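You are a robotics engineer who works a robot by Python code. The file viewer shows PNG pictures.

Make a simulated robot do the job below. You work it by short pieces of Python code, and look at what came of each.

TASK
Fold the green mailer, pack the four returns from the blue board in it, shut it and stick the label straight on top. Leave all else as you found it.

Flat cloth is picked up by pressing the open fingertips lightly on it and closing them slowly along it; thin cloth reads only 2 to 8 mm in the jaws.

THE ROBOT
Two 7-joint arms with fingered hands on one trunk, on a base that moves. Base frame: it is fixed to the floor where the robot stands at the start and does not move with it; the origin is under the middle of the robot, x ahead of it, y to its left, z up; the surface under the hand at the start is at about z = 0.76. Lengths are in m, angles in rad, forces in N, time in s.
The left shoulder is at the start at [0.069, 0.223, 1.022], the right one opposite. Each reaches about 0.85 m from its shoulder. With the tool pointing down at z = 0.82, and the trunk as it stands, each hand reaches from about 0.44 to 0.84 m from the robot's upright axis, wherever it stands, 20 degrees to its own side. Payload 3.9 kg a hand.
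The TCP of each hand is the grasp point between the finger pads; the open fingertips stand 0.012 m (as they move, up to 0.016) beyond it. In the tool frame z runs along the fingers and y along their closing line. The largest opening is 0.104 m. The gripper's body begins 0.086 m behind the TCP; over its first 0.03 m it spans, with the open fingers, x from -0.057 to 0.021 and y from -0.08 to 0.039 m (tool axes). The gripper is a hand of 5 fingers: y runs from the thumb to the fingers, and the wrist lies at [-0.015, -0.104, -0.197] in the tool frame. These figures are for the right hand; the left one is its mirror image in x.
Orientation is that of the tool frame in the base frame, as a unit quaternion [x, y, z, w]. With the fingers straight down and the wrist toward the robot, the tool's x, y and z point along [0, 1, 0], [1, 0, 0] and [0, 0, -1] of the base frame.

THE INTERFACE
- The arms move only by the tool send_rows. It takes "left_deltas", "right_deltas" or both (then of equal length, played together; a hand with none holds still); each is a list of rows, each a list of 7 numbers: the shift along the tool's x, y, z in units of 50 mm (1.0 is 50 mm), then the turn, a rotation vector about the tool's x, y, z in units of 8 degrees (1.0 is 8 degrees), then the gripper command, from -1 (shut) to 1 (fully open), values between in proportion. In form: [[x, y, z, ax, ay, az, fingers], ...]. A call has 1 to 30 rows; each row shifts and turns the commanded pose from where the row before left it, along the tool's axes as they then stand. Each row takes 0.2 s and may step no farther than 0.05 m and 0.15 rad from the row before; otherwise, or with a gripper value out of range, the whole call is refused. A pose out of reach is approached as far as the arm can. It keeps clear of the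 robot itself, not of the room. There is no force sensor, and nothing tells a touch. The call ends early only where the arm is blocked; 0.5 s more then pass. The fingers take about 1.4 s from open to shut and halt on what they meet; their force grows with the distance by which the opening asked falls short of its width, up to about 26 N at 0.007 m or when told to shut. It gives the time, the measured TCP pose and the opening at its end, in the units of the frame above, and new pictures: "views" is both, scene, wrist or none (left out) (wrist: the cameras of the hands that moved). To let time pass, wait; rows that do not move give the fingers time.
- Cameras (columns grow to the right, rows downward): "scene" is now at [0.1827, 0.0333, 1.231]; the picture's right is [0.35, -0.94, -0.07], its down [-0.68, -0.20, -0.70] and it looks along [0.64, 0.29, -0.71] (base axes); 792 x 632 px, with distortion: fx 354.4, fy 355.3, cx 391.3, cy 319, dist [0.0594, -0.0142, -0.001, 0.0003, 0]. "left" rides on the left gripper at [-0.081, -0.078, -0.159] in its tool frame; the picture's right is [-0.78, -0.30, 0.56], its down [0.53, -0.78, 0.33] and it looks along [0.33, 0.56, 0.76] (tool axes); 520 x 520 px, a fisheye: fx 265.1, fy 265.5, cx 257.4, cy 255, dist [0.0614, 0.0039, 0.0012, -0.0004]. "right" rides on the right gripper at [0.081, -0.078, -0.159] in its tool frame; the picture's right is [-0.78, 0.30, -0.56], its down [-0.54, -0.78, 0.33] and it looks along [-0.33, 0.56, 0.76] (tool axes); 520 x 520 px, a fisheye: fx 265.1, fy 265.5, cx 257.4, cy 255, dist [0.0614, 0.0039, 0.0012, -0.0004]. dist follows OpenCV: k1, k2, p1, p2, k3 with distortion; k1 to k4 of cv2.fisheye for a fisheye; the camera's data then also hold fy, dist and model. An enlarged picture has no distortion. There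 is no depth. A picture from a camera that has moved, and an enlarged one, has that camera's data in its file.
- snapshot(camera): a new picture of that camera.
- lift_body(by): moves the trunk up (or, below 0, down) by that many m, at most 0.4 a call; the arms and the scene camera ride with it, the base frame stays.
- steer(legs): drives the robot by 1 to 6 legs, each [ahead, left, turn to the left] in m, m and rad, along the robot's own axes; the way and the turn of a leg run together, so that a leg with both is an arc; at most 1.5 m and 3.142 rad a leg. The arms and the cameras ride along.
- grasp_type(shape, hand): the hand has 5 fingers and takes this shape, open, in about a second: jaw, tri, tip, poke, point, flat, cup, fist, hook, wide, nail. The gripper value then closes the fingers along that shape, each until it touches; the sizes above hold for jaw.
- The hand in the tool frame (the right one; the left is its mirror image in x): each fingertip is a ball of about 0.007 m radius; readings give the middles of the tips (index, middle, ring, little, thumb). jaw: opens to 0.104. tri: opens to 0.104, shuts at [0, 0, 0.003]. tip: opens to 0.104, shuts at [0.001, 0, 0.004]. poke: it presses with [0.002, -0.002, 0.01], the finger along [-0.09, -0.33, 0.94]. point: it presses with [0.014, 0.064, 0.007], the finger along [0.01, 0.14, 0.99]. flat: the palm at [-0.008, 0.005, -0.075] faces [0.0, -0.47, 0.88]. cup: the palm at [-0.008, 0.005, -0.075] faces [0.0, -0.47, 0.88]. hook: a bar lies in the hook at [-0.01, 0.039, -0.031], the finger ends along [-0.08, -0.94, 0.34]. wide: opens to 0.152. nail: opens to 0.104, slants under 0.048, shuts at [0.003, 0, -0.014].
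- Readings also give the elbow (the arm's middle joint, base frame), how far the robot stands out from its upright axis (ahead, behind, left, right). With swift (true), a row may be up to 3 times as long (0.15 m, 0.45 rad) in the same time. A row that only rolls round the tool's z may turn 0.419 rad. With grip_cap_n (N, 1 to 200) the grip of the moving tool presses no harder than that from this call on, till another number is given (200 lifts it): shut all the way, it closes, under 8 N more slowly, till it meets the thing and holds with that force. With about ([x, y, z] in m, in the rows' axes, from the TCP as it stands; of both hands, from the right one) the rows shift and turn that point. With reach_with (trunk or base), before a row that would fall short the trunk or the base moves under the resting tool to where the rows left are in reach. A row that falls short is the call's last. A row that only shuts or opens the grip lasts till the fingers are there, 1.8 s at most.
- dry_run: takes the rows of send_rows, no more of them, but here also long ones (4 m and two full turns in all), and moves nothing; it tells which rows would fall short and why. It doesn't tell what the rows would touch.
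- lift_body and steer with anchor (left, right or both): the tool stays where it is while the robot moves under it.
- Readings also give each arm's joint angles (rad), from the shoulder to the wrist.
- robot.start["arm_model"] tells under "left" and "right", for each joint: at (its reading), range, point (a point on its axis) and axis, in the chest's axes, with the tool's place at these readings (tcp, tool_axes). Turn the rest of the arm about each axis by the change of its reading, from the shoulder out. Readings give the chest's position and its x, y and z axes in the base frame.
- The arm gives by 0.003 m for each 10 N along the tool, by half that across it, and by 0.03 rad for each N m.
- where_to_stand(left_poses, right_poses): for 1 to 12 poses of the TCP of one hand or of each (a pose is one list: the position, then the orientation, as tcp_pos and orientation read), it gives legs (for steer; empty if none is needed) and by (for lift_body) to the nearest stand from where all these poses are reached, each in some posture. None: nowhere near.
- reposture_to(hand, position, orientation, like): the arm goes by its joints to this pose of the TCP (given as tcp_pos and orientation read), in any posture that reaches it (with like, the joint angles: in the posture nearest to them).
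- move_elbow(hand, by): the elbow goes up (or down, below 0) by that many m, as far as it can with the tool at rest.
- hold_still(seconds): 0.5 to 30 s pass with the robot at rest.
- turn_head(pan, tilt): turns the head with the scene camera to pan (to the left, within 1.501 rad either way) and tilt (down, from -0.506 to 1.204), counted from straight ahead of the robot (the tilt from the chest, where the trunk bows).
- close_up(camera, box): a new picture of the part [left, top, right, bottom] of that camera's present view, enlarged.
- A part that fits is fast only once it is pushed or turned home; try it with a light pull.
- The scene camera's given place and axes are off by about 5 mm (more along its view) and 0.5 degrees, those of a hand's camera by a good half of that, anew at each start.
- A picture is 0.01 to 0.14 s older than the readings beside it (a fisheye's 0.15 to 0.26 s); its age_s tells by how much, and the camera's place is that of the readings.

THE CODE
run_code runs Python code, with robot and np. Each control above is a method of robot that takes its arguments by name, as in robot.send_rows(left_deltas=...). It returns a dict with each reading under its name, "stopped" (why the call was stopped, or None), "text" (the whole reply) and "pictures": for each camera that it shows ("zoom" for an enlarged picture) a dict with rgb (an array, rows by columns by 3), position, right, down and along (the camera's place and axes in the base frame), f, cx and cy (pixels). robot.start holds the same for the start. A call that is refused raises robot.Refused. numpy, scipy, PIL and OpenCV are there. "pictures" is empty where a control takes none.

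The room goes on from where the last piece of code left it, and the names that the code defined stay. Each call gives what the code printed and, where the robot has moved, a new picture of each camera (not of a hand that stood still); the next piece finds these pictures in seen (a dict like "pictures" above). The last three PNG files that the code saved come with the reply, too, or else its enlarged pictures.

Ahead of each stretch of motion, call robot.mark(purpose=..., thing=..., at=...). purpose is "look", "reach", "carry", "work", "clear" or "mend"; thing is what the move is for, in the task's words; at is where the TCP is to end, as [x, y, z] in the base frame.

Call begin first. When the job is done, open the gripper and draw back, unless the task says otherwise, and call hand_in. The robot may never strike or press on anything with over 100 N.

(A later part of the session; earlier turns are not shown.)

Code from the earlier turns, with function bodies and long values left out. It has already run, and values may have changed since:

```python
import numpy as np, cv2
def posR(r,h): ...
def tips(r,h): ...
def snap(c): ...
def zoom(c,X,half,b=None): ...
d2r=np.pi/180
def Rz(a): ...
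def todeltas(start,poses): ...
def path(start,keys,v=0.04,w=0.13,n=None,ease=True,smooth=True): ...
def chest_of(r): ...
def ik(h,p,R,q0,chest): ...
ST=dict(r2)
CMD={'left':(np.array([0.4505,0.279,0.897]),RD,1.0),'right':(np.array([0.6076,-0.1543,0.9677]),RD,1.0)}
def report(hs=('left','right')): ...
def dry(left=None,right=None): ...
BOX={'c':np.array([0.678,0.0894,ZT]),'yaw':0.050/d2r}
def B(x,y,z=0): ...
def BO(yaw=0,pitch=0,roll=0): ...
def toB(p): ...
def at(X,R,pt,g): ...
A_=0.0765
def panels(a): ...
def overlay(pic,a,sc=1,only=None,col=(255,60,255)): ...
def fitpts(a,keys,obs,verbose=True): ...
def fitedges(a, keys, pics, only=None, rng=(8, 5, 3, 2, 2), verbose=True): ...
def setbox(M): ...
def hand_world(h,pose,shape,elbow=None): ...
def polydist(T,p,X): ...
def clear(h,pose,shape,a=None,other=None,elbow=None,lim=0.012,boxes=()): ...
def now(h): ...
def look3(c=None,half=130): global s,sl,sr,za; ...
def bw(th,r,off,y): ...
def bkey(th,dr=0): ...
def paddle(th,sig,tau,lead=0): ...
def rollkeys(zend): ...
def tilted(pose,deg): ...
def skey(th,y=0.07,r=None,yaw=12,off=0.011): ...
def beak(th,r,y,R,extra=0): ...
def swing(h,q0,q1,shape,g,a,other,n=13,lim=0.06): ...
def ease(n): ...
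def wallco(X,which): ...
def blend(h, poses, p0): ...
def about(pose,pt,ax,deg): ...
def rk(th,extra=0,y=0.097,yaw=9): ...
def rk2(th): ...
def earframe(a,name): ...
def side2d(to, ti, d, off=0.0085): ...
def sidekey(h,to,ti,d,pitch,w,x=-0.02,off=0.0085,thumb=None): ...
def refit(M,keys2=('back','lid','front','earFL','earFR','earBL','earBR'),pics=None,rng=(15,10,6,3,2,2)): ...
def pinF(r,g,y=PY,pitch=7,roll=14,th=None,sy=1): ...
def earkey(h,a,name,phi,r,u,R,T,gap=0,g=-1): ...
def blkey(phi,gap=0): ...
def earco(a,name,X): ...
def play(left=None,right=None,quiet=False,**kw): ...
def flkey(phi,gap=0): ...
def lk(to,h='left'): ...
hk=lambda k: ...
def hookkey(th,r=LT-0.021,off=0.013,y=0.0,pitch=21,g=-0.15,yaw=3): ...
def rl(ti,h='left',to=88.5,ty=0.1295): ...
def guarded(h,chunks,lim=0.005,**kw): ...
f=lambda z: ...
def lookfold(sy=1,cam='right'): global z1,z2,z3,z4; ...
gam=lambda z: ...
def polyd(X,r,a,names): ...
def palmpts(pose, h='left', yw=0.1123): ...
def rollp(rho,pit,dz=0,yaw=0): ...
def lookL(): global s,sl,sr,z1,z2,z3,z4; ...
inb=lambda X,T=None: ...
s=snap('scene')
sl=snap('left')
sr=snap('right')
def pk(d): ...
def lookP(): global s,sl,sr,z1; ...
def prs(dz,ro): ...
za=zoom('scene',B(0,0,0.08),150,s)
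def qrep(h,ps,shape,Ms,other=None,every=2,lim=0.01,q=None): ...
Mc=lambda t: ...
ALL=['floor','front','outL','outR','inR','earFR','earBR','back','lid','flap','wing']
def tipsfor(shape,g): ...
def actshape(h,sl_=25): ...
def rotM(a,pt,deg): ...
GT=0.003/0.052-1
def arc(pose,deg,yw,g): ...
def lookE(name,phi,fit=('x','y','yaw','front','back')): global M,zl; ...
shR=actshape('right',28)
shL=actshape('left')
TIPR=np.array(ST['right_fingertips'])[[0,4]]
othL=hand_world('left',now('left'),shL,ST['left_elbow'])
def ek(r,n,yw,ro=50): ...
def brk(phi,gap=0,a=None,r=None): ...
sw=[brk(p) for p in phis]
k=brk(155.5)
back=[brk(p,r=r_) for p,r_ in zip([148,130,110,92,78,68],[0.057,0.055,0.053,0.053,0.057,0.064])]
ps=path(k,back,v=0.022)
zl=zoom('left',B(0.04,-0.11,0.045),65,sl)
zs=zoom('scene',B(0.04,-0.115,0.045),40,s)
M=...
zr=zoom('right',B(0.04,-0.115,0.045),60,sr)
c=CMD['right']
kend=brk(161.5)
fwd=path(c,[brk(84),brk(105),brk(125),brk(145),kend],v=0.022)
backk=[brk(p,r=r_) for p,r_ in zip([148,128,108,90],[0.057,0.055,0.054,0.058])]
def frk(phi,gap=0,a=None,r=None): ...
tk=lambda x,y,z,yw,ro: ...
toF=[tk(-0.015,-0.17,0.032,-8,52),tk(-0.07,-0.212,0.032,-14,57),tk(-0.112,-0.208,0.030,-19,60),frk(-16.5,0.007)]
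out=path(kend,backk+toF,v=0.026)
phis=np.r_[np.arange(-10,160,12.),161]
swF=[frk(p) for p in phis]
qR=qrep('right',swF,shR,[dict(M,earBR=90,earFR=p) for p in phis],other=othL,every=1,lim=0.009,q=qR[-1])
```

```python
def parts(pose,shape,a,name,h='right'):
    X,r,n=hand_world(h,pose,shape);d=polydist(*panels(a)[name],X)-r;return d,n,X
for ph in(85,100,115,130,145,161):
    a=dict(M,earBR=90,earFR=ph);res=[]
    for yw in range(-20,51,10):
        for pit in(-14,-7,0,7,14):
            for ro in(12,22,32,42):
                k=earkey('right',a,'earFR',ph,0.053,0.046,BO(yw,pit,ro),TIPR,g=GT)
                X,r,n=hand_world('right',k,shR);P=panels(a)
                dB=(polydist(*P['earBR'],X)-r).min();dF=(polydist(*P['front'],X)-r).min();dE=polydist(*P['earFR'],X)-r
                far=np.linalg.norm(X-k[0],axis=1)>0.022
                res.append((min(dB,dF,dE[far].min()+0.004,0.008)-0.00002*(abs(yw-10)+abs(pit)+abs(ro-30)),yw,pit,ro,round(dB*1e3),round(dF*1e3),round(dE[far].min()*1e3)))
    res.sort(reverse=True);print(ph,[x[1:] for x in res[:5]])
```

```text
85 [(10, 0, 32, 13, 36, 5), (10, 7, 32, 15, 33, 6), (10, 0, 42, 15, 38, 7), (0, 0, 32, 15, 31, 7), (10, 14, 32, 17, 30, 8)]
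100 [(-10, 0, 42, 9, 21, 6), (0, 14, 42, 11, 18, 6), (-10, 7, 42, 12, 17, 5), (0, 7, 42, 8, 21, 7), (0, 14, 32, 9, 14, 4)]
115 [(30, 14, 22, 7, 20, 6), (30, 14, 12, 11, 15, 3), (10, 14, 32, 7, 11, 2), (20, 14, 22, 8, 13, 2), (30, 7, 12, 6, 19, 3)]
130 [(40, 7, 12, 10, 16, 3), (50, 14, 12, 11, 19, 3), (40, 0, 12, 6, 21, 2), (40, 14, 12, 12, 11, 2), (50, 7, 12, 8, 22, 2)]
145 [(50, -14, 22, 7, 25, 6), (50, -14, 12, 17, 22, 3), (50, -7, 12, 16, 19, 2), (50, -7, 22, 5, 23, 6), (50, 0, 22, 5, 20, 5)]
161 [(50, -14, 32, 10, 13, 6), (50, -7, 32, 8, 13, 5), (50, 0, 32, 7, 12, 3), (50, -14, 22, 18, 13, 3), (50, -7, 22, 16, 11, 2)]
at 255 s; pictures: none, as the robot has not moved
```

```python
FT_=np.array([[-16,-32,0,52],[40,-14,3,45],[85,5,8,35],[100,15,12,26],[115,28,12,19],[130,40,5,15],[145,48,-6,18],[163,52,-10,24]],float)
def frk(phi,gap=0,a=None,r=0.053):
    v=[np.interp(phi,FT_[:,0],FT_[:,i]) for i in(1,2,3)]
    return earkey('right',a or M,'earFR',phi,r,0.045,BO(*v),TIPR,gap=gap,g=GT)
toF=[tk(-0.015,-0.172,0.038,-12,51),tk(-0.065,-0.213,0.043,-20,52),tk(-0.110,-0.210,0.045,-28,52),tk(-0.122,-0.18,0.046,-32,52),frk(-16.5,0.006)]
out=path(kend,backk+toF,v=0.026)
qR=qrep('right',out[5:],shR,dict(M,earBR=90),other=othL,every=1,lim=0.012)
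phis=np.r_[np.arange(-8,80,12.),np.arange(86,150,7.),155,160]
swF=[frk(p) for p in phis]
print(np.linalg.norm(np.array(todeltas(out[-1],swF))[:,3:6],axis=1).max()*8*d2r)
qR=qrep('right',swF,shR,[dict(M,earBR=90,earFR=p) for p in phis],other=othL,every=1,lim=0.009,q=qR[-1])
t=dry(right=fwd+out+swF)
```

```text
0 [0.399 0.01  0.799] [ 1.1   0.73 -1.02  1.82  0.62 -0.8   1.67] e0 
1 [ 0.381 -0.007  0.801] [ 1.06  0.8  -0.99  1.91  0.6  -0.81  1.73] e0 
2 [ 0.362 -0.025  0.803] [ 0.99  0.86 -0.95  2.    0.53 -0.84  1.82] e0 
3 [ 0.341 -0.036  0.805] [ 0.93  0.91 -0.92  2.1   0.45 -0.89  1.91] e0 
4 [ 0.317 -0.036  0.806] [ 0.87  0.92 -0.89  2.22  0.34 -1.01  2.02] e0 
5 [ 0.292 -0.032  0.807] [ 0.81  0.9  -0.89  2.32  0.22 -1.16  2.11] e0 
6 [ 0.282 -0.015  0.808] [ 0.81  0.81 -0.92  2.36  0.13 -1.31  2.15] e0 earFR:i3 12
7 [0.282 0.01  0.809] [ 0.83  0.7  -0.97  2.35  0.06 -1.42  2.16] e0 earFR:i3 3,i2 3
8 [0.289 0.021 0.81 ] [ 0.86  0.65 -0.98  2.31  0.06 -1.44  2.15] e0 earFR:i2 -4,i3 -3
0.13046291850837607
0 [0.302 0.014 0.81 ] [ 0.88  0.69 -0.96  2.28  0.13 -1.36  2.11] e0 earFR:i3 -8,i2 -8
1 [0.313 0.009 0.81 ] [ 0.92  0.72 -0.95  2.23  0.22 -1.28  2.04] e0 earFR:i3 -6,i2 -6
2 [0.325 0.006 0.81 ] [ 0.96  0.74 -0.95  2.18  0.3  -1.21  1.97] e0 earFR:i3 -3,i2 -3
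3 [0.338 0.007 0.81 ] [ 1.    0.75 -0.96  2.12  0.38 -1.15  1.88] e0 earFR:i3 -1,i2 -1
4 [0.35 0.01 0.81] [ 1.04  0.74 -0.97  2.06  0.45 -1.09  1.8 ] e0 earFR:i3 -0,i2 1
5 [0.361 0.016 0.81 ] [ 1.1   0.73 -1.    2.    0.53 -1.05  1.68] e0 earFR:i3 -0,i2 2
6 [0.371 0.024 0.81 ] [ 1.15  0.7  -1.03  1.93  0.59 -1.02  1.57] e0 earFR:i3 -0,i2 4
7 [0.378 0.034 0.81 ] [ 1.2   0.67 -1.06  1.88  0.65 -0.99  1.47] e0 earFR:i3 -0,i2 5,t3 5
8 [0.383 0.044 0.81 ] [ 1.23  0.65 -1.08  1.84  0.69 -0.98  1.38] e0 earFR:i3 -0,t3 3,i2 5
9 [0.384 0.051 0.811] [ 1.27  0.63 -1.12  1.81  0.7  -0.98  1.29] e0 earFR:i3 -0,t3 2,i2 5 | earBR:i3 9,i2 9
10 [0.385 0.058 0.811] [ 1.3   0.61 -1.15  1.8   0.71 -0.98  1.21] e0 earFR:i3 0,t3 2,i2 4 | earBR:i2 5,i3 6
11 [0.386 0.065 0.811] [ 1.35  0.59 -1.18  1.75  0.8  -0.94  1.06] e0 earFR:i3 0,t3 1,i2 4 | earBR:i2 6,m2 7,m1 7
12 [0.385 0.072 0.811] [ 1.38  0.58 -1.21  1.71  0.89 -0.92  0.91] e0 earFR:i3 0,t3 1,i2 3 | earBR:m2 7,m1 7,r2 9
13 [0.384 0.078 0.811] [ 1.43  0.55 -1.22  1.64  1.05 -0.93  0.71] e0 earFR:i3 -0,t3 1,i2 2 | earBR:r2 2,r1 2
14 [0.382 0.085 0.811] [ 1.46  0.5  -1.22  1.56  1.19 -0.97  0.52] e0 earFR:i3 0,t3 1,i2 2 | earBR:r2 5,r1 5,l1 5
15 [0.379 0.091 0.811] [ 1.49  0.44 -1.21  1.45  1.33 -1.05  0.36] e0 earFR:i3 0,t3 1,i2 2 | earBR:l1 3,l2 3
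16 [0.376 0.097 0.811] [ 1.52  0.37 -1.2   1.32  1.45 -1.15  0.22] e0 earFR:i3 -0,t3 0,i2 3 | earBR:l2 7,l3 8
17 [0.371 0.103 0.811] [ 1.53  0.32 -1.19  1.23  1.52 -1.21  0.13] e0 earFR:t3 -1,i3 0,t2 3
18 [0.368 0.106 0.811] [ 1.53  0.3  -1.18  1.18  1.56 -1.24  0.08] e0 earFR:t3 -1,i3 1,t2 3
19 [0.365 0.109 0.811] [ 1.53  0.28 -1.17  1.14  1.6  -1.27  0.05] e0 earFR:t3 -1,i3 2,t2 3 | OTHER:i2-i1 40
every row is in reach
right fingertips at the last pose, as now bent (base frame): [[0.367, 0.116, 0.806], [0.387, 0.093, 0.851], [0.399, 0.079, 0.853], [0.408, 0.069, 0.854], [0.357, 0.101, 0.81]]
at 255 s; pictures: scene
```

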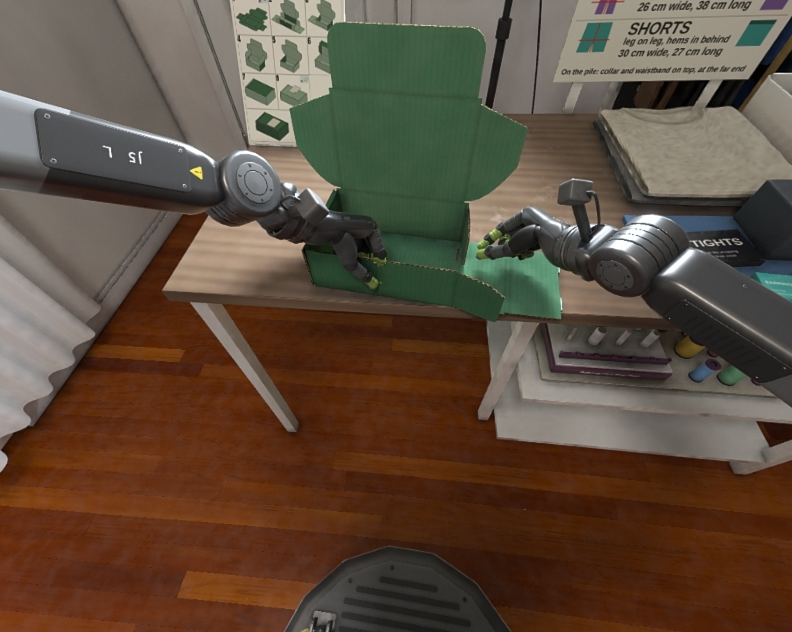

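```python
robot.mark(purpose='work',thing='back right ear of the mailer',at=[float(v) for v in kend[0]])
play(right=fwd+[kend]*3)
zl0=zoom('left',B(0.05,-0.08,0.045),65,snap('left'))
robot.mark(purpose='reach',thing='front right ear of the mailer',at=[float(v) for v in out[-1][0]])
play(right=out)
look3(B(0,0,0.08),160);zl=zoom('left',B(0.04,-0.11,0.045),65,sl);zs=zoom('scene',B(0.04,-0.115,0.045),40,s)
overlay(dict(zl0,rgb=gam(zl0)),dict(M,earBR=160),1.8,only=['earBR','back','slot']).save('c.png')
M=fitedges(dict(M,earBR=90),['x','y','yaw','front','back','earFR'],[za,sl,sr],only=[a for a in ALL if a not in('flap','earBR')],rng=(8,5,3,2));setbox(M)
overlay(dict(zs,rgb=gam(zs)),M,1.5,only=['earBR','back','floor','slot']).save('a.png');overlay(dict(zl,rgb=gam(zl)),M,1.8,only=['earBR','back','slot']).save('b.png')
print(earco(M,'earFR',tips(ST,'right')[[0,4]]),np.array(ST['right_fingertips'])[[0,4]])
```

```text
right pos [0.457  0.1022 0.7957] err mm [0.1 0.4 0.9] rot err deg [-0.  -0.1  0. ] w 0.0029 tip q [1.206, 0.255, -1.084, 1.55, 0.171, -1.293, 2.051] elbow [0.1241, -0.198, 0.855]
clock 256.6
right pos [0.2903 0.0206 0.809 ] err mm [ 1.1  0.  -0.6] rot err deg [-0.   0.1  0.2] w 0.0029 tip q [0.887, 0.675, -1.012, 2.32, 0.063, -1.428, 2.187] elbow [0.0264, -0.3266, 0.8208]
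clock 259.9
{'x': 0.4173, 'y': 0.1743, 'yaw': -4.9357, 'front': 90.9616, 'back': 84.7505, 'earFR': -14.1651} n 794 med mm 0.9
[[ 0.056   0.0442 -0.0144]
 [ 0.0519  0.0437 -0.033 ]] [[ 0.0008  0.0093  0.004 ]
 [-0.0004 -0.0097  0.0028]]
at 260 s; pictures: scene, right, c.png, a.png, b.png
```

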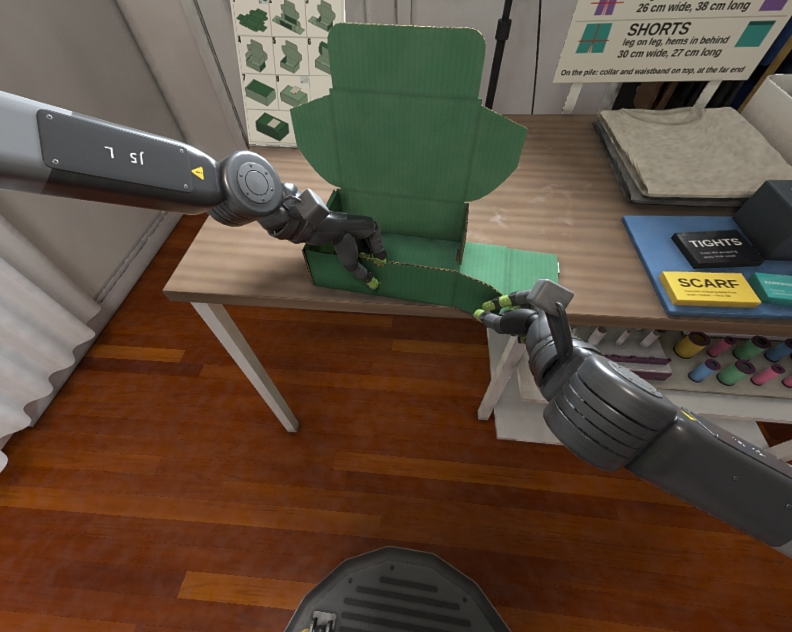

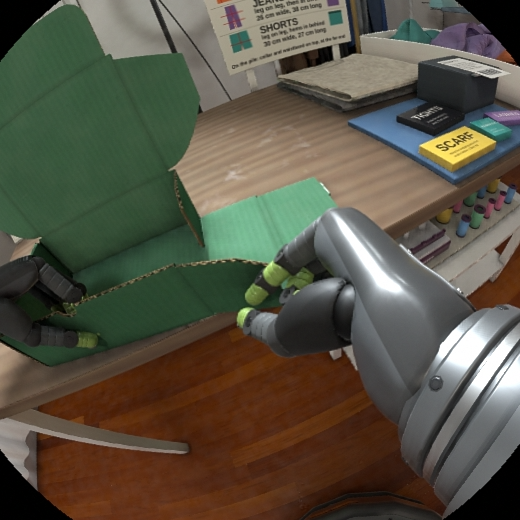

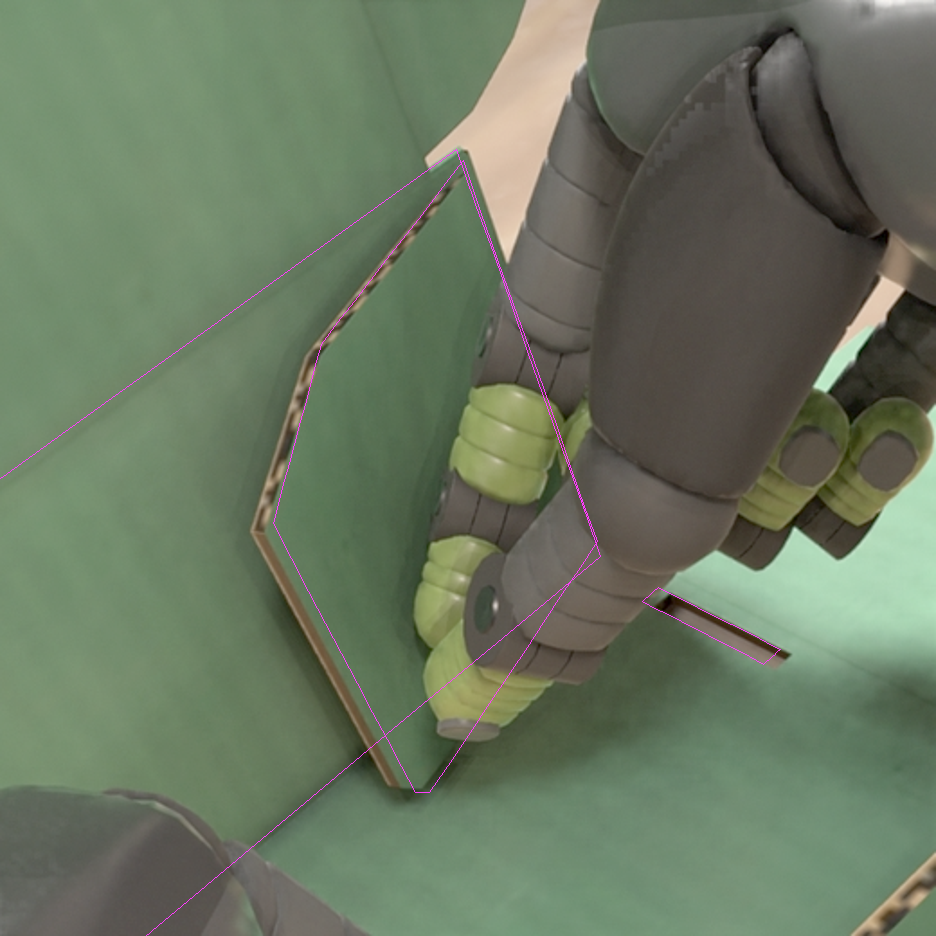

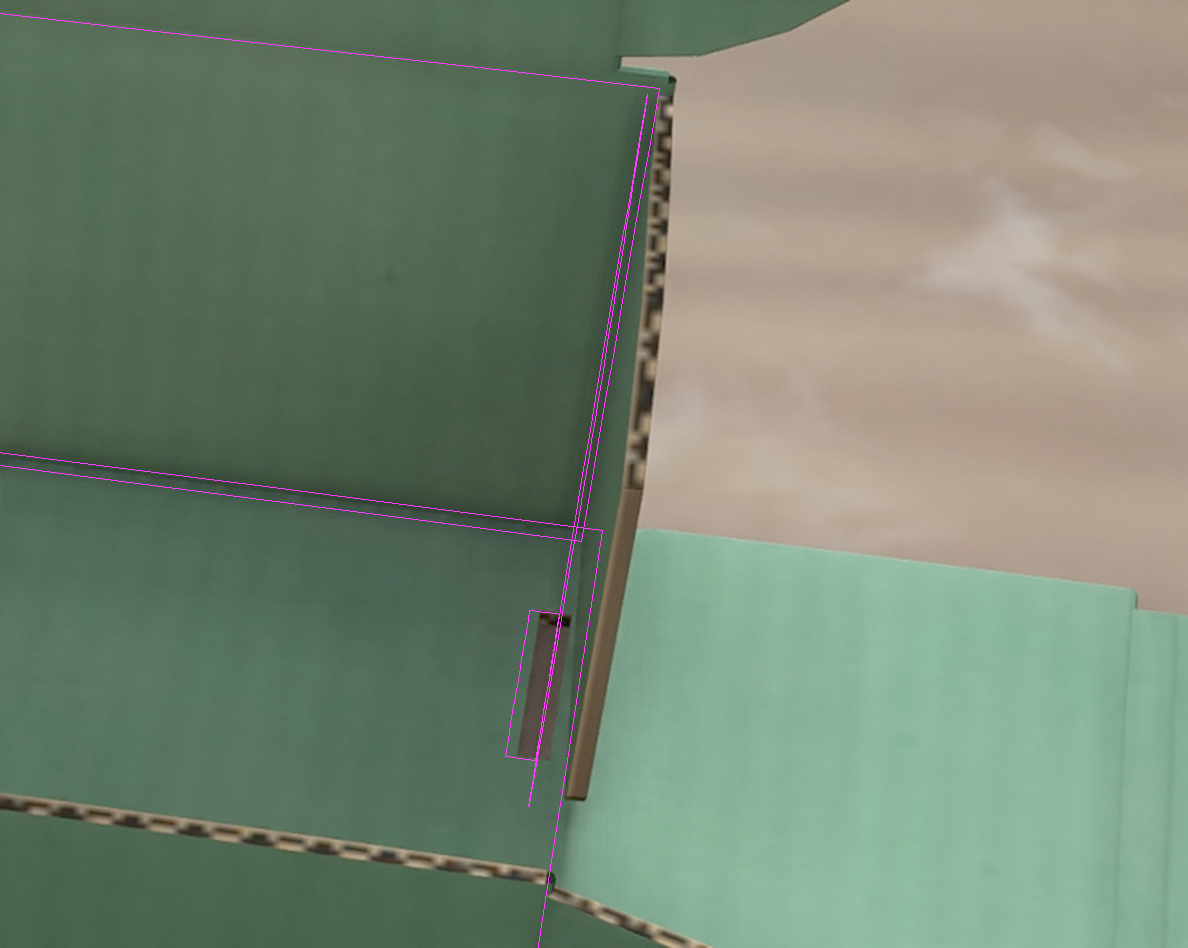

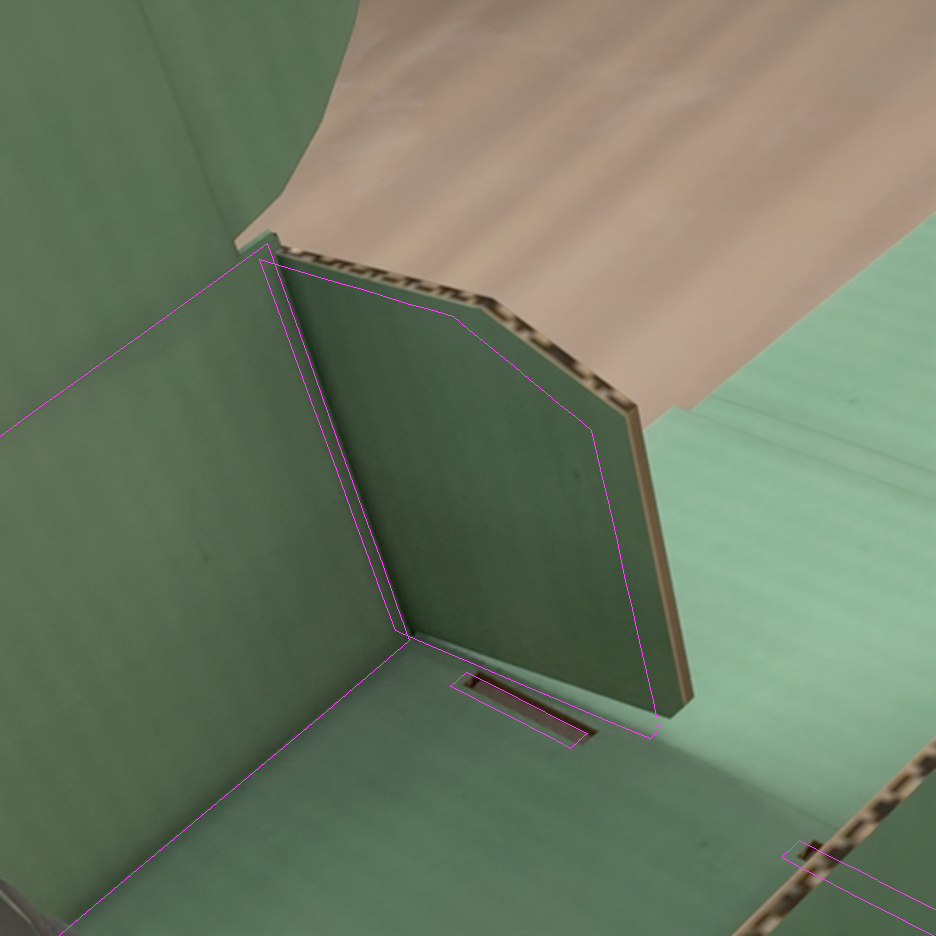

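```python
M=dict(M,x=0.4170,y=0.1733,yaw=-4.8,earBR=87,front=90.5);setbox(M)
TIPR=np.array(ST['right_fingertips'])[[0,4]]
phis=np.r_[np.arange(-8,80,12.),np.arange(86,150,7.),155,159]
swF=[frk(p) for p in phis]
robot.mark(purpose='work',thing='front right ear of the mailer',at=[float(v) for v in swF[-1][0]])
play(right=swF)
print(np.array(ST['right_fingertips'])[[0,4]]);lookE('earFR',159);report(['left'])
zs=zoom('scene',B(-0.05,-0.08,0.05),40,s);overlay(dict(zs,rgb=gam(zs)),M,1.5,only=['earFR','front','floor','slot']).save('c.png')
```

```text
right pos [0.3645 0.1076 0.8108] err mm [-0.7 -0.3  0.6] rot err deg [0.  0.1 0.1] w 0.0011 tip q [1.566, 0.305, -1.25, 1.168, 1.655, -1.223, 0.059] elbow [0.1607, -0.2125, 0.959]
clock 264.4
[[ 0.0021  0.0068  0.0043]
 [-0.0017 -0.0068  0.0018]]
{'x': 0.4175, 'y': 0.1751, 'yaw': -5.0264, 'front': 90.7599, 'back': 84.567} n 710 med mm 0.81
tips r [0.0584 0.0449] angle by tips 157.31843425246288
left pos [0.3412 0.1905 0.7955] err mm [1.4 0.4 7.8] rot err deg [-0.5 -0.5  0.3] w 0.0 jaw q [2.253, 0.6, -2.463, 1.674, -0.483, 0.293, 2.885] elbow [0.102, 0.4867, 1.1369]
at 265 s; pictures: scene, right, a.png, b.png, c.png
```

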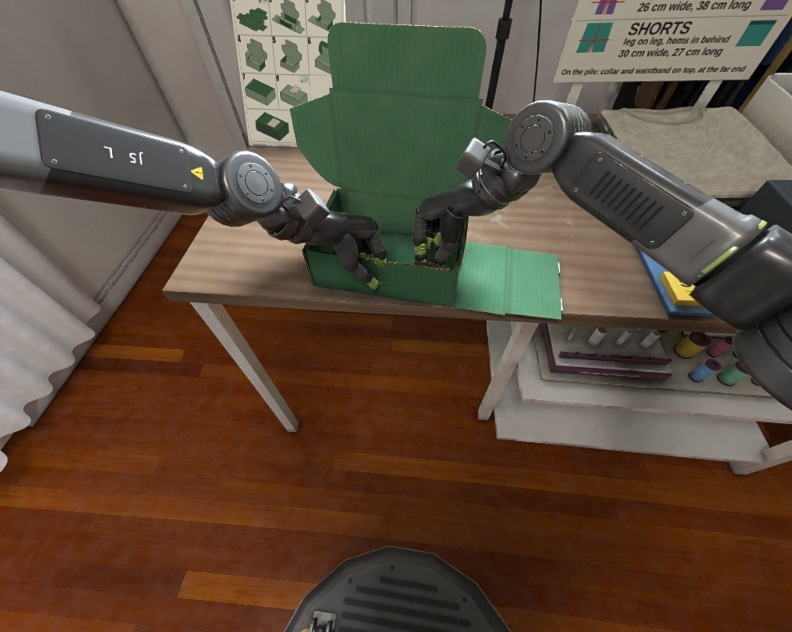

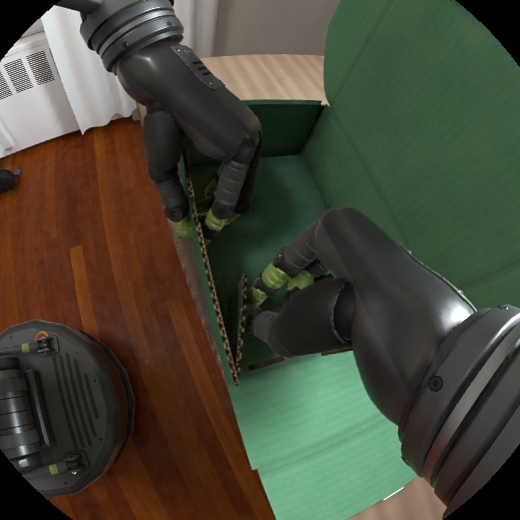

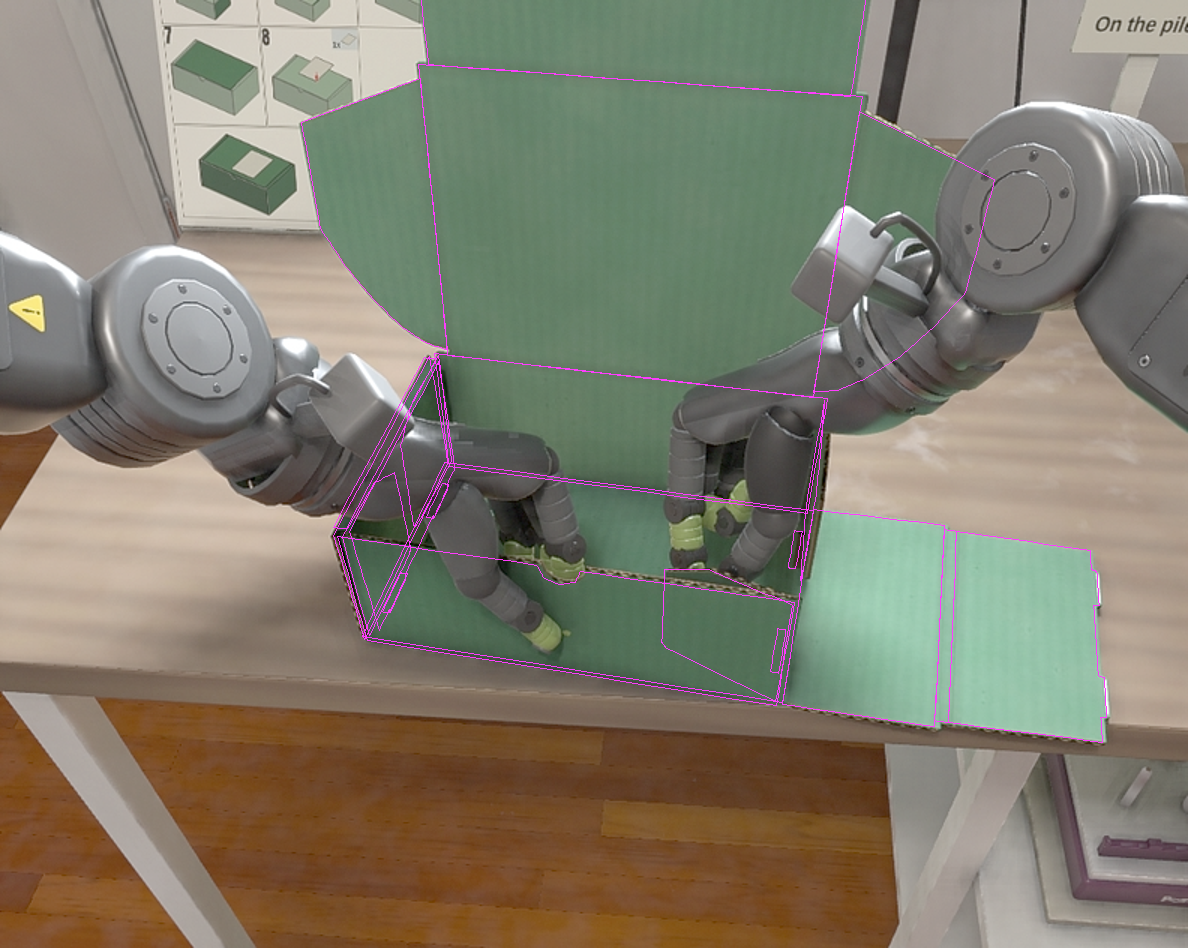

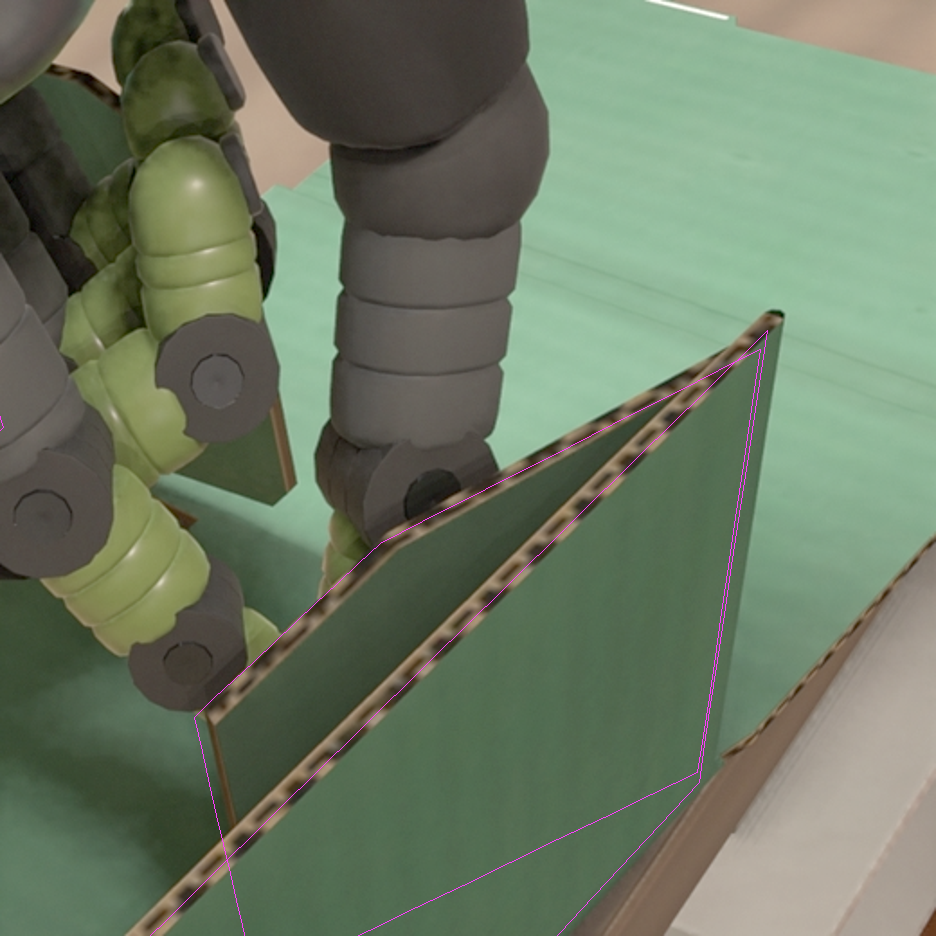

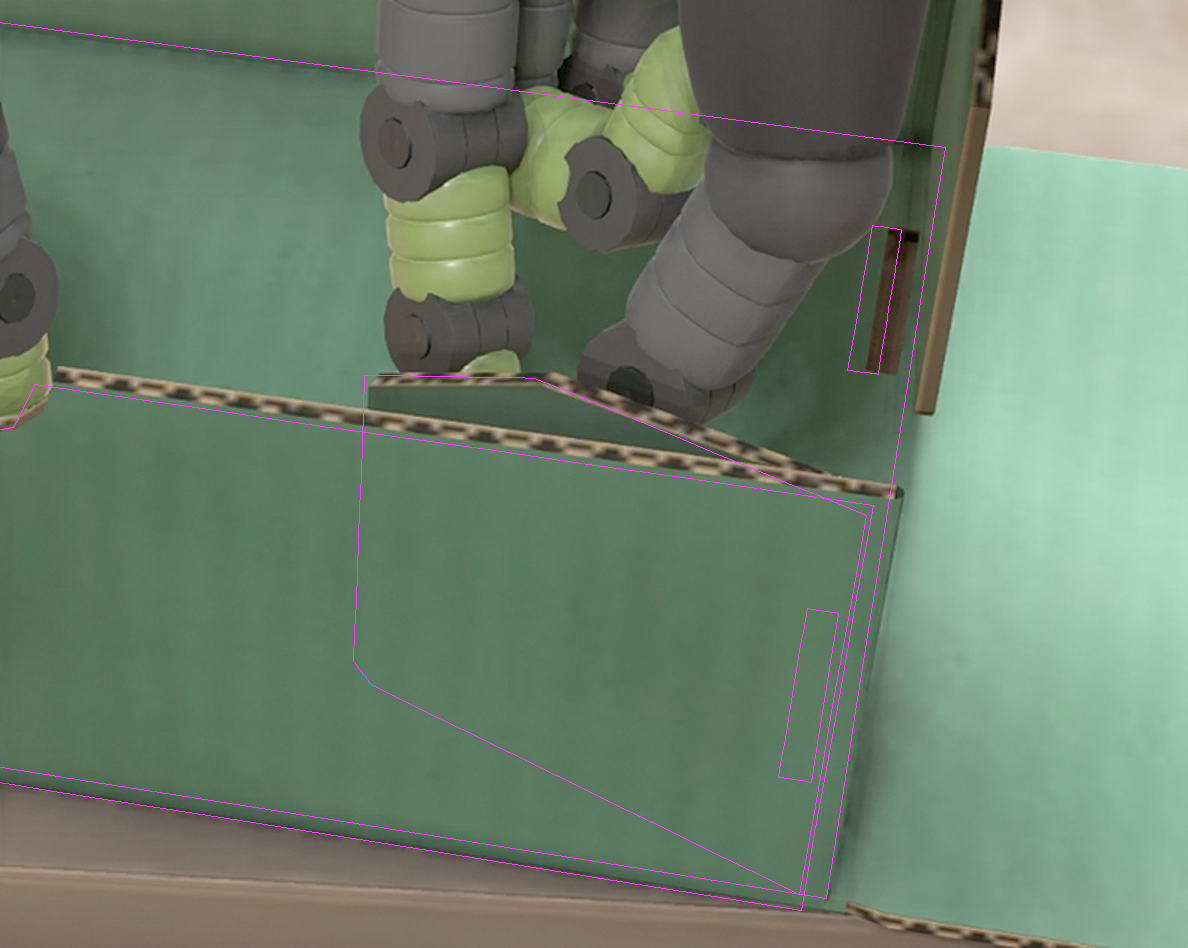

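```python
M=dict(M,x=0.4170,y=0.1733,yaw=-4.8);setbox(M)
c=CMD['right'];o,up,rad,nn=earframe(M,'earFR');sgF=1 if np.cross(up,rad)@nn>0 else -1
def arcF(deg,dz,R=None):
    p=about(c,o,up,sgF*deg);return (p[0]+[0,0,dz],c[1] if R is None else R,GT)
kend=arcF(8.0,0)
outF=[arcF(-12,0.006,BO(50,-2,22)),arcF(-34,0.018,BO(48,4,20)),arcF(-52,0.034,BO(48,10,18)),(B(-0.03,-0.135,0.108),BO(48,16,16),GT)]
ps=path(kend,outF,v=0.02)
for p in [kend]+ps: print(toB(p[0]).round(3),clear('right',p,shR,dict(M,earFR=90),other=othL,lim=0.006))
robot.mark(purpose='work',thing='front right ear of the mailer',at=[float(v) for v in kend[0]])
play(right=path(c,[kend],v=0.005,ease=False)+[kend]*4)
zr0=zoom('right',B(-0.065,-0.08,0.07),60,snap('right'));overlay(dict(zr0,rgb=gam(zr0)),dict(M,earFR=165),1.8,only=['earFR','front']).save('c.png')
robot.mark(purpose='clear',thing='front right ear of the mailer',at=[float(v) for v in ps[-1][0]])
play(right=ps)
look3(B(0,0,0.08),160);zs=zoom('scene',B(-0.02,-0.115,0.045),45,s);zl=zoom('left',B(-0.02,-0.115,0.045),70,sl)
M['earFR']=90.
overlay(dict(zs,rgb=gam(zs)),M,1.5,only=['earFR','earBR','front','floor','slot']).save('a.png');overlay(dict(zl,rgb=gam(zl)),M,1.8,only=['earFR','earBR','front','slot']).save('b.png')
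```

```text
[-0.053 -0.066  0.05 ] OTHER:i2-i1 35
[-0.046 -0.07   0.052] 
[-0.034 -0.08   0.058] earFR:t2 1,t3 3
[-0.026 -0.093  0.067] earFR:t3 -3,t2 -1
[-0.022 -0.105  0.079] earFR:t3 -6
[-0.022 -0.117  0.09 ] earFR:t3 5
[-0.026 -0.129  0.102] 
[-0.03  -0.135  0.108] 
right pos [0.3573 0.1125 0.8103] err mm [-1.6  0.3 -0. ] rot err deg [-0.   0.   0.1] w 0.0021 tip q [1.562, 0.311, -1.253, 1.201, 1.642, -1.216, 0.087] elbow [0.1601, -0.218, 0.9576]
clock 266.0
right pos [0.3743 0.0406 0.8677] err mm [-1.5 -0.7 -0.3] rot err deg [-0.1  0.1  0.1] w 0.0016 tip q [1.491, 0.693, -1.171, 1.669, 1.424, -0.848, 0.274] elbow [0.1036, -0.3282, 0.9545]
clock 267.9
at 268 s; pictures: scene, right, c.png, a.png, b.png
```

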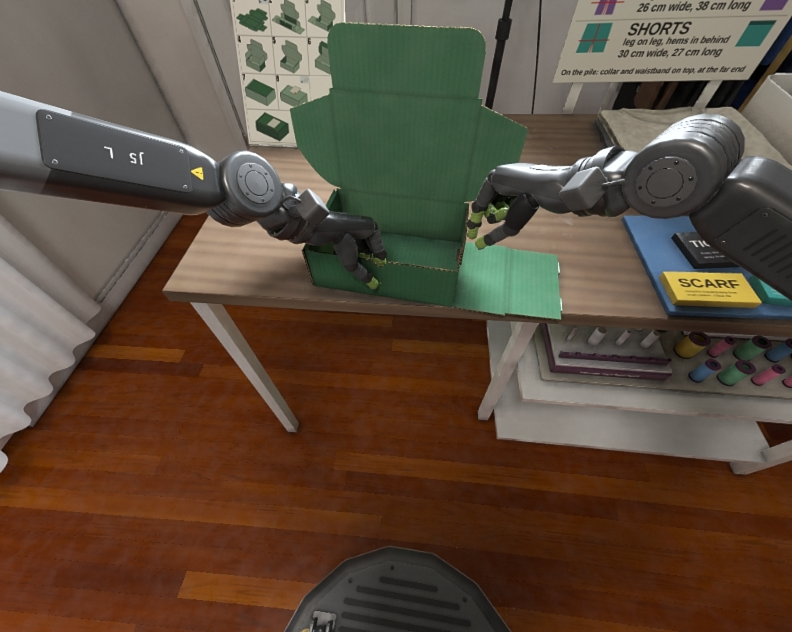

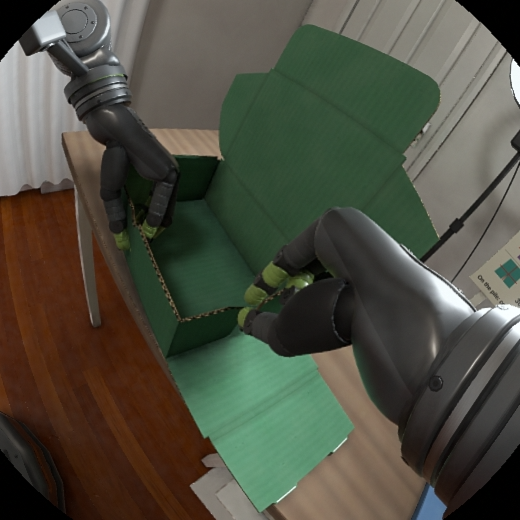

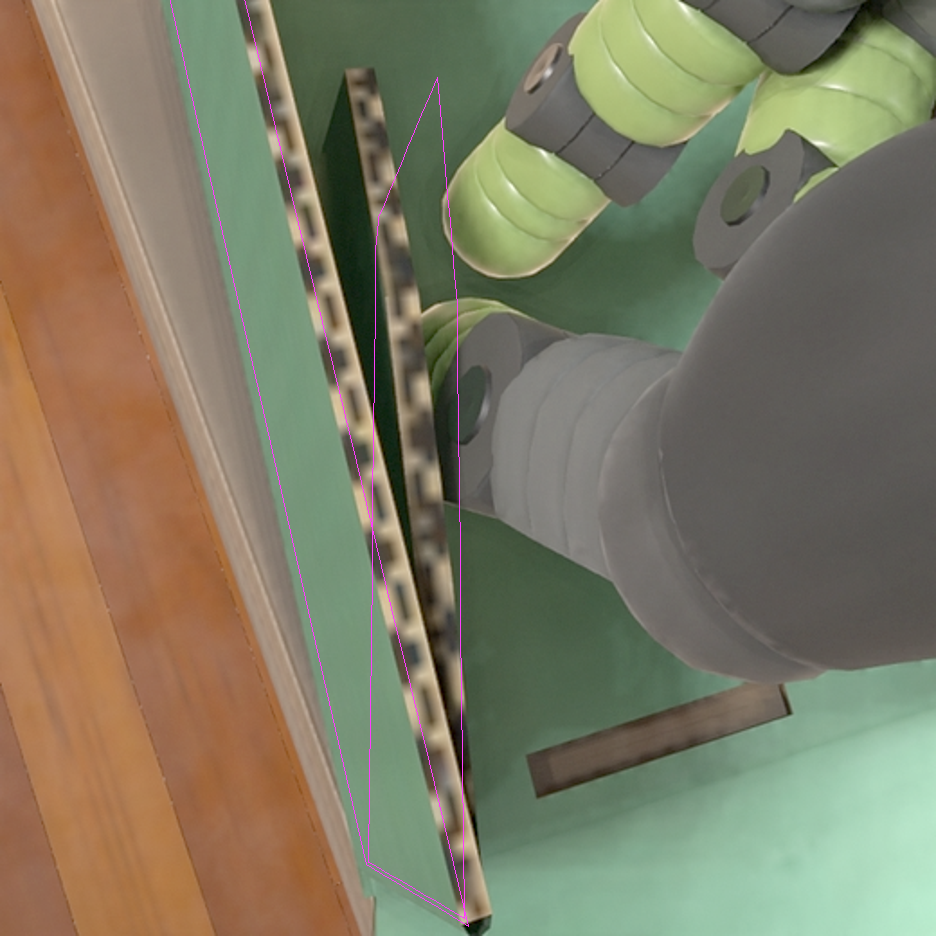

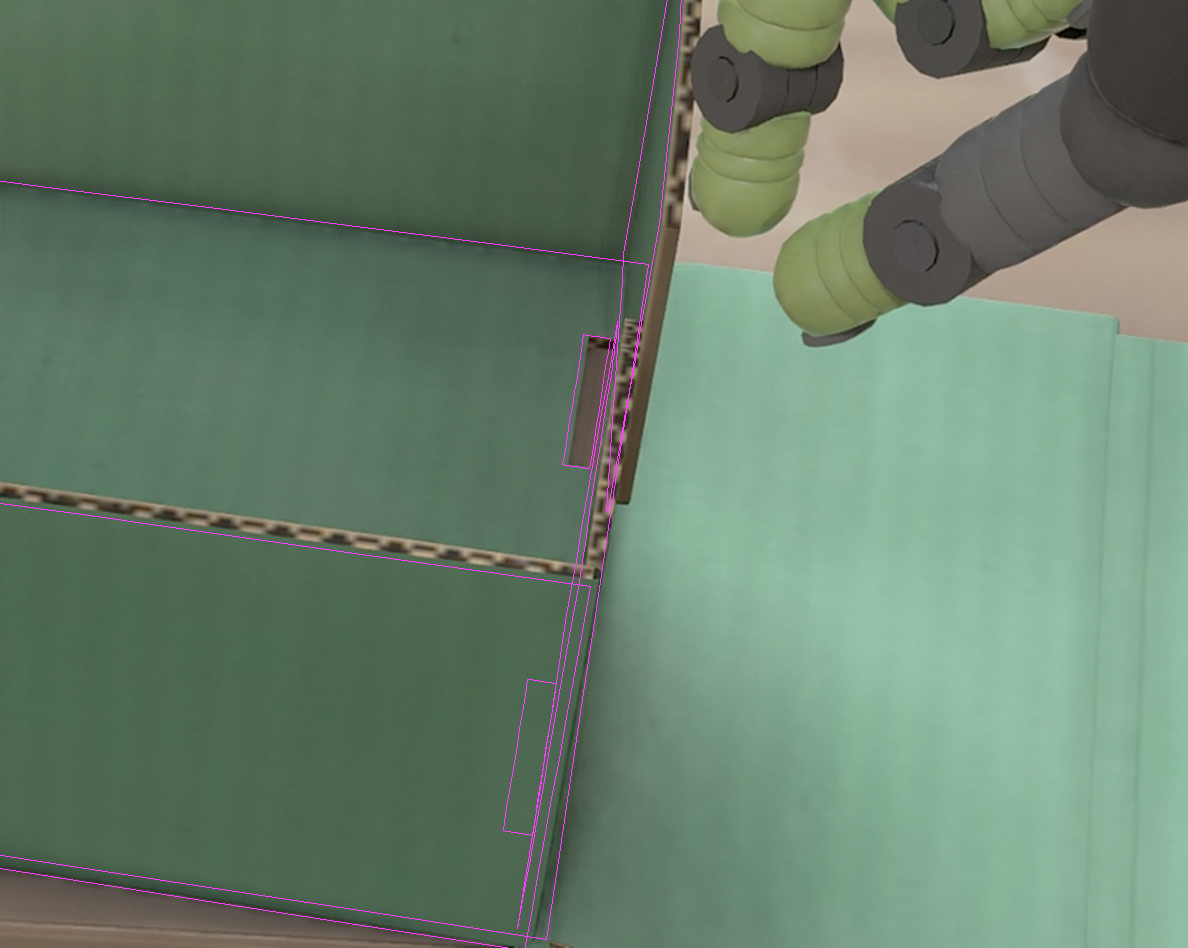

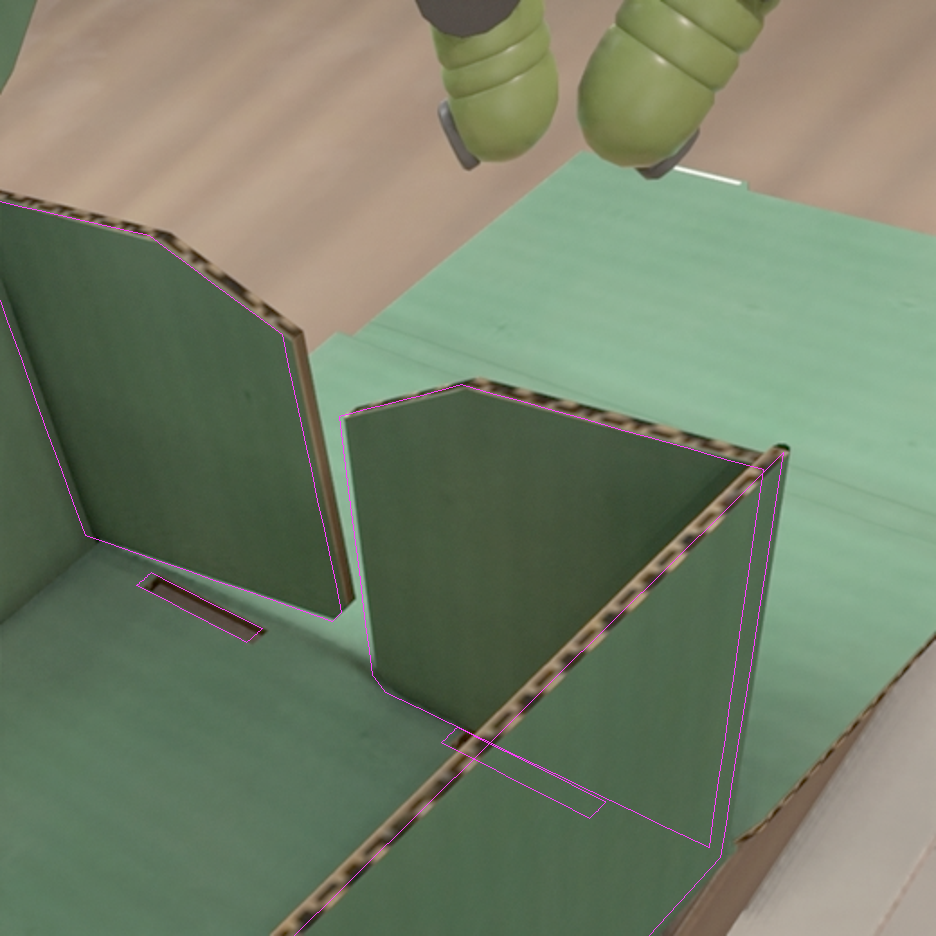

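```python
pinch=posR(ST,'left')[0]
M1=rotM(M,pinch,-21.5);print(M1['x'],M1['y'],M1['yaw'])
cL=CMD['left'];kL0=(cL[0]+(pinch-cL[0])*1.0,cL[1],-1)
kL1=about(kL0,pinch,[0,0,1],-21.5)
psL=path(cL,[kL0,kL1],v=0.006,w=0.07);print(len(psL))
qrep('left',psL,shL,None,every=3)
setbox(M1)
ks,_=lk(-11,'right');kpre=(ks[0]+Rz(BOX['yaw']).apply([-0.01,-0.075,0.012]),ks[1],GT)
print(toB(ks[0]),toB(kpre[0]),ks[0],kpre[0])
ch=chest_of(ST);q0=np.array(ST['right_joint angles'])
for g in([0.23,0.97,-0.53,1.53,0.16,1.19,0.79],[0.8,0.9,-1.0,1.5,0.5,1.1,0.9]):
    q1,e,er=ik('right',kpre[0],kpre[1],np.array(g),ch);print(q1.round(2),e,er)
    swing('right',q0,q1,'tip',GT,M1,None,n=11,lim=0.05)
setbox(M)
```

```text
0.40545848067605195 0.14670906660180566 -26.3
8
0 [0.34  0.19  0.791] [ 2.24  0.59 -2.46  1.66 -0.48  0.31  2.88] e0 
3 [0.341 0.19  0.796] [ 2.16  0.62 -2.35  1.56 -0.48  0.48  2.73] e0 
6 [0.341 0.19  0.796] [ 2.07  0.61 -2.23  1.43 -0.46  0.7   2.53] e0 
7 [0.341 0.19  0.796] [ 2.06  0.6  -2.21  1.4  -0.45  0.73  2.5 ] e0 
[-0.032  -0.2643 -0.0513] [-0.042  -0.3393 -0.0393] [ 0.2597 -0.0761  0.7087] [ 0.2175 -0.1389  0.7207]
[ 0.28  0.89 -0.59  1.39  0.09  1.28  0.78] 1.4946423985438508e-06 4.1567269251502045e-05
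0.00 [0.373 0.04  0.87 ] z [ 0.02  0.38 -0.92] lid:l1 13,l2 13 | flap:palm 41 | earFR:t3 39 | earBR:t3 24,i3 29 | wingR:palm 3,l1 7
0.10 [0.412 0.028 0.861] z [ 0.17  0.49 -0.85] back:i3 23,t3 26 | lid:m2 -4,m1 -4,r2 -3 | flap:palm 42 | earBR:t3 10 | wingR:palm -21
0.20 [0.44  0.008 0.853] z [ 0.32  0.57 -0.76] back:t3 -0 | lid:t3 -2,i1 2,i2 2 | earBR:t3 2 | wingR:palm -19
0.30 [ 0.457 -0.019  0.845] z [ 0.45  0.6  -0.65] back:t3 24 | lid:t3 28,i3 32,i2 33 | earBR:t3 25,t2 30 | wingR:palm 1
0.40 [ 0.46  -0.046  0.835] z [ 0.56  0.62 -0.55] back:t3 49 | earBR:t3 50 | wingR:i1 27,palm 30
0.50 [ 0.449 -0.072  0.823] z [ 0.64  0.63 -0.44] table:cuff 30,wrist 30 | wingR:i1 49,i2 49 | inR:cuff 43
0.60 [ 0.425 -0.094  0.808] z [ 0.68  0.65 -0.34] table:cuff 14,palm 17 | outR:t2 47,t3 47 | spR:t2 45,t3 47 | inR:t1 24,t2 29
0.70 [ 0.389 -0.11   0.791] z [ 0.68  0.69 -0.26] table:t2 5,t1 5,t3 9 | outR:t3 40 | spR:t3 36 | inR:t2 2
0.80 [ 0.342 -0.122  0.77 ] z [ 0.64  0.74 -0.21] table:t3 -7 | inR:t3 -6
0.90 [ 0.284 -0.13   0.746] z [ 0.56  0.81 -0.18] table:l2 40,l1 40,l3 43 | inR:i3 13
1.00 [ 0.217 -0.139  0.721] z [ 0.44  0.88 -0.17] 
[ 0.53  1.02 -1.04  1.39  0.39  1.34  0.57] 1.5193191262173374e-06 4.605723064371001e-05
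0.00 [0.373 0.04  0.87 ] z [ 0.02  0.38 -0.92] lid:l1 13,l2 13 | flap:palm 41 | earFR:t3 39 | earBR:t3 24,i3 29 | wingR:palm 3,l1 7
0.10 [0.408 0.026 0.854] z [ 0.16  0.47 -0.87] back:i3 20,t3 25 | lid:m2 -3,m1 -3,r2 -1 | flap:palm 48 | earBR:t3 1 | wingR:palm -21
0.20 [0.433 0.005 0.838] z [ 0.29  0.53 -0.79] back:t3 -4,i3 0 | lid:i3 -0,i2 0,i1 0 | earBR:t3 -6 | wingR:palm -19
0.30 [ 0.447 -0.02   0.824] z [ 0.41  0.57 -0.71] table:t3 48 | back:t3 22,i3 26 | lid:i3 30,i2 30,i1 31 | earBR:t3 22,i3 27 | wingR:palm -2,i1 3
0.40 [ 0.449 -0.045  0.809] z [ 0.52  0.59 -0.62] table:t3 33,t2 37 | back:t3 47,i3 48,i2 49 | earBR:t3 47,i3 49,i2 50 | wingR:i1 28,palm 30 | outR:t2 44,t3 45 | spR:t2 47 | inR:t2 48,cuff 49
0.50 [ 0.439 -0.068  0.795] z [ 0.59  0.61 -0.53] table:t3 19,t2 20,cuff 21 | outR:t2 32,t3 33 | spR:t2 33,t3 36 | inR:t1 28,t2 30
0.60 [ 0.416 -0.087  0.78 ] z [ 0.63  0.64 -0.44] table:t2 2,t3 4,t1 6 | outR:t3 26,t2 30 | spR:t3 27,t2 27 | inR:t1 2,t2 7
0.70 [ 0.381 -0.103  0.765] z [ 0.64  0.68 -0.35] table:t2 -15,t3 -14 | outR:i3 30,t3 31 | spR:i3 25,t3 26 | inR:t2 -3,t3 1
0.80 [ 0.336 -0.115  0.75 ] z [ 0.61  0.74 -0.28] table:i3 -10,t3 -5,l3 -4 | inR:i3 -8
0.90 [ 0.281 -0.127  0.735] z [ 0.54  0.81 -0.22] table:l2 40,l1 40,r2 45 | inR:i3 17,i2 19
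1.00 [ 0.217 -0.139  0.721] z [ 0.44  0.88 -0.17]
at 268 s; pictures: none, as the robot has not moved
```

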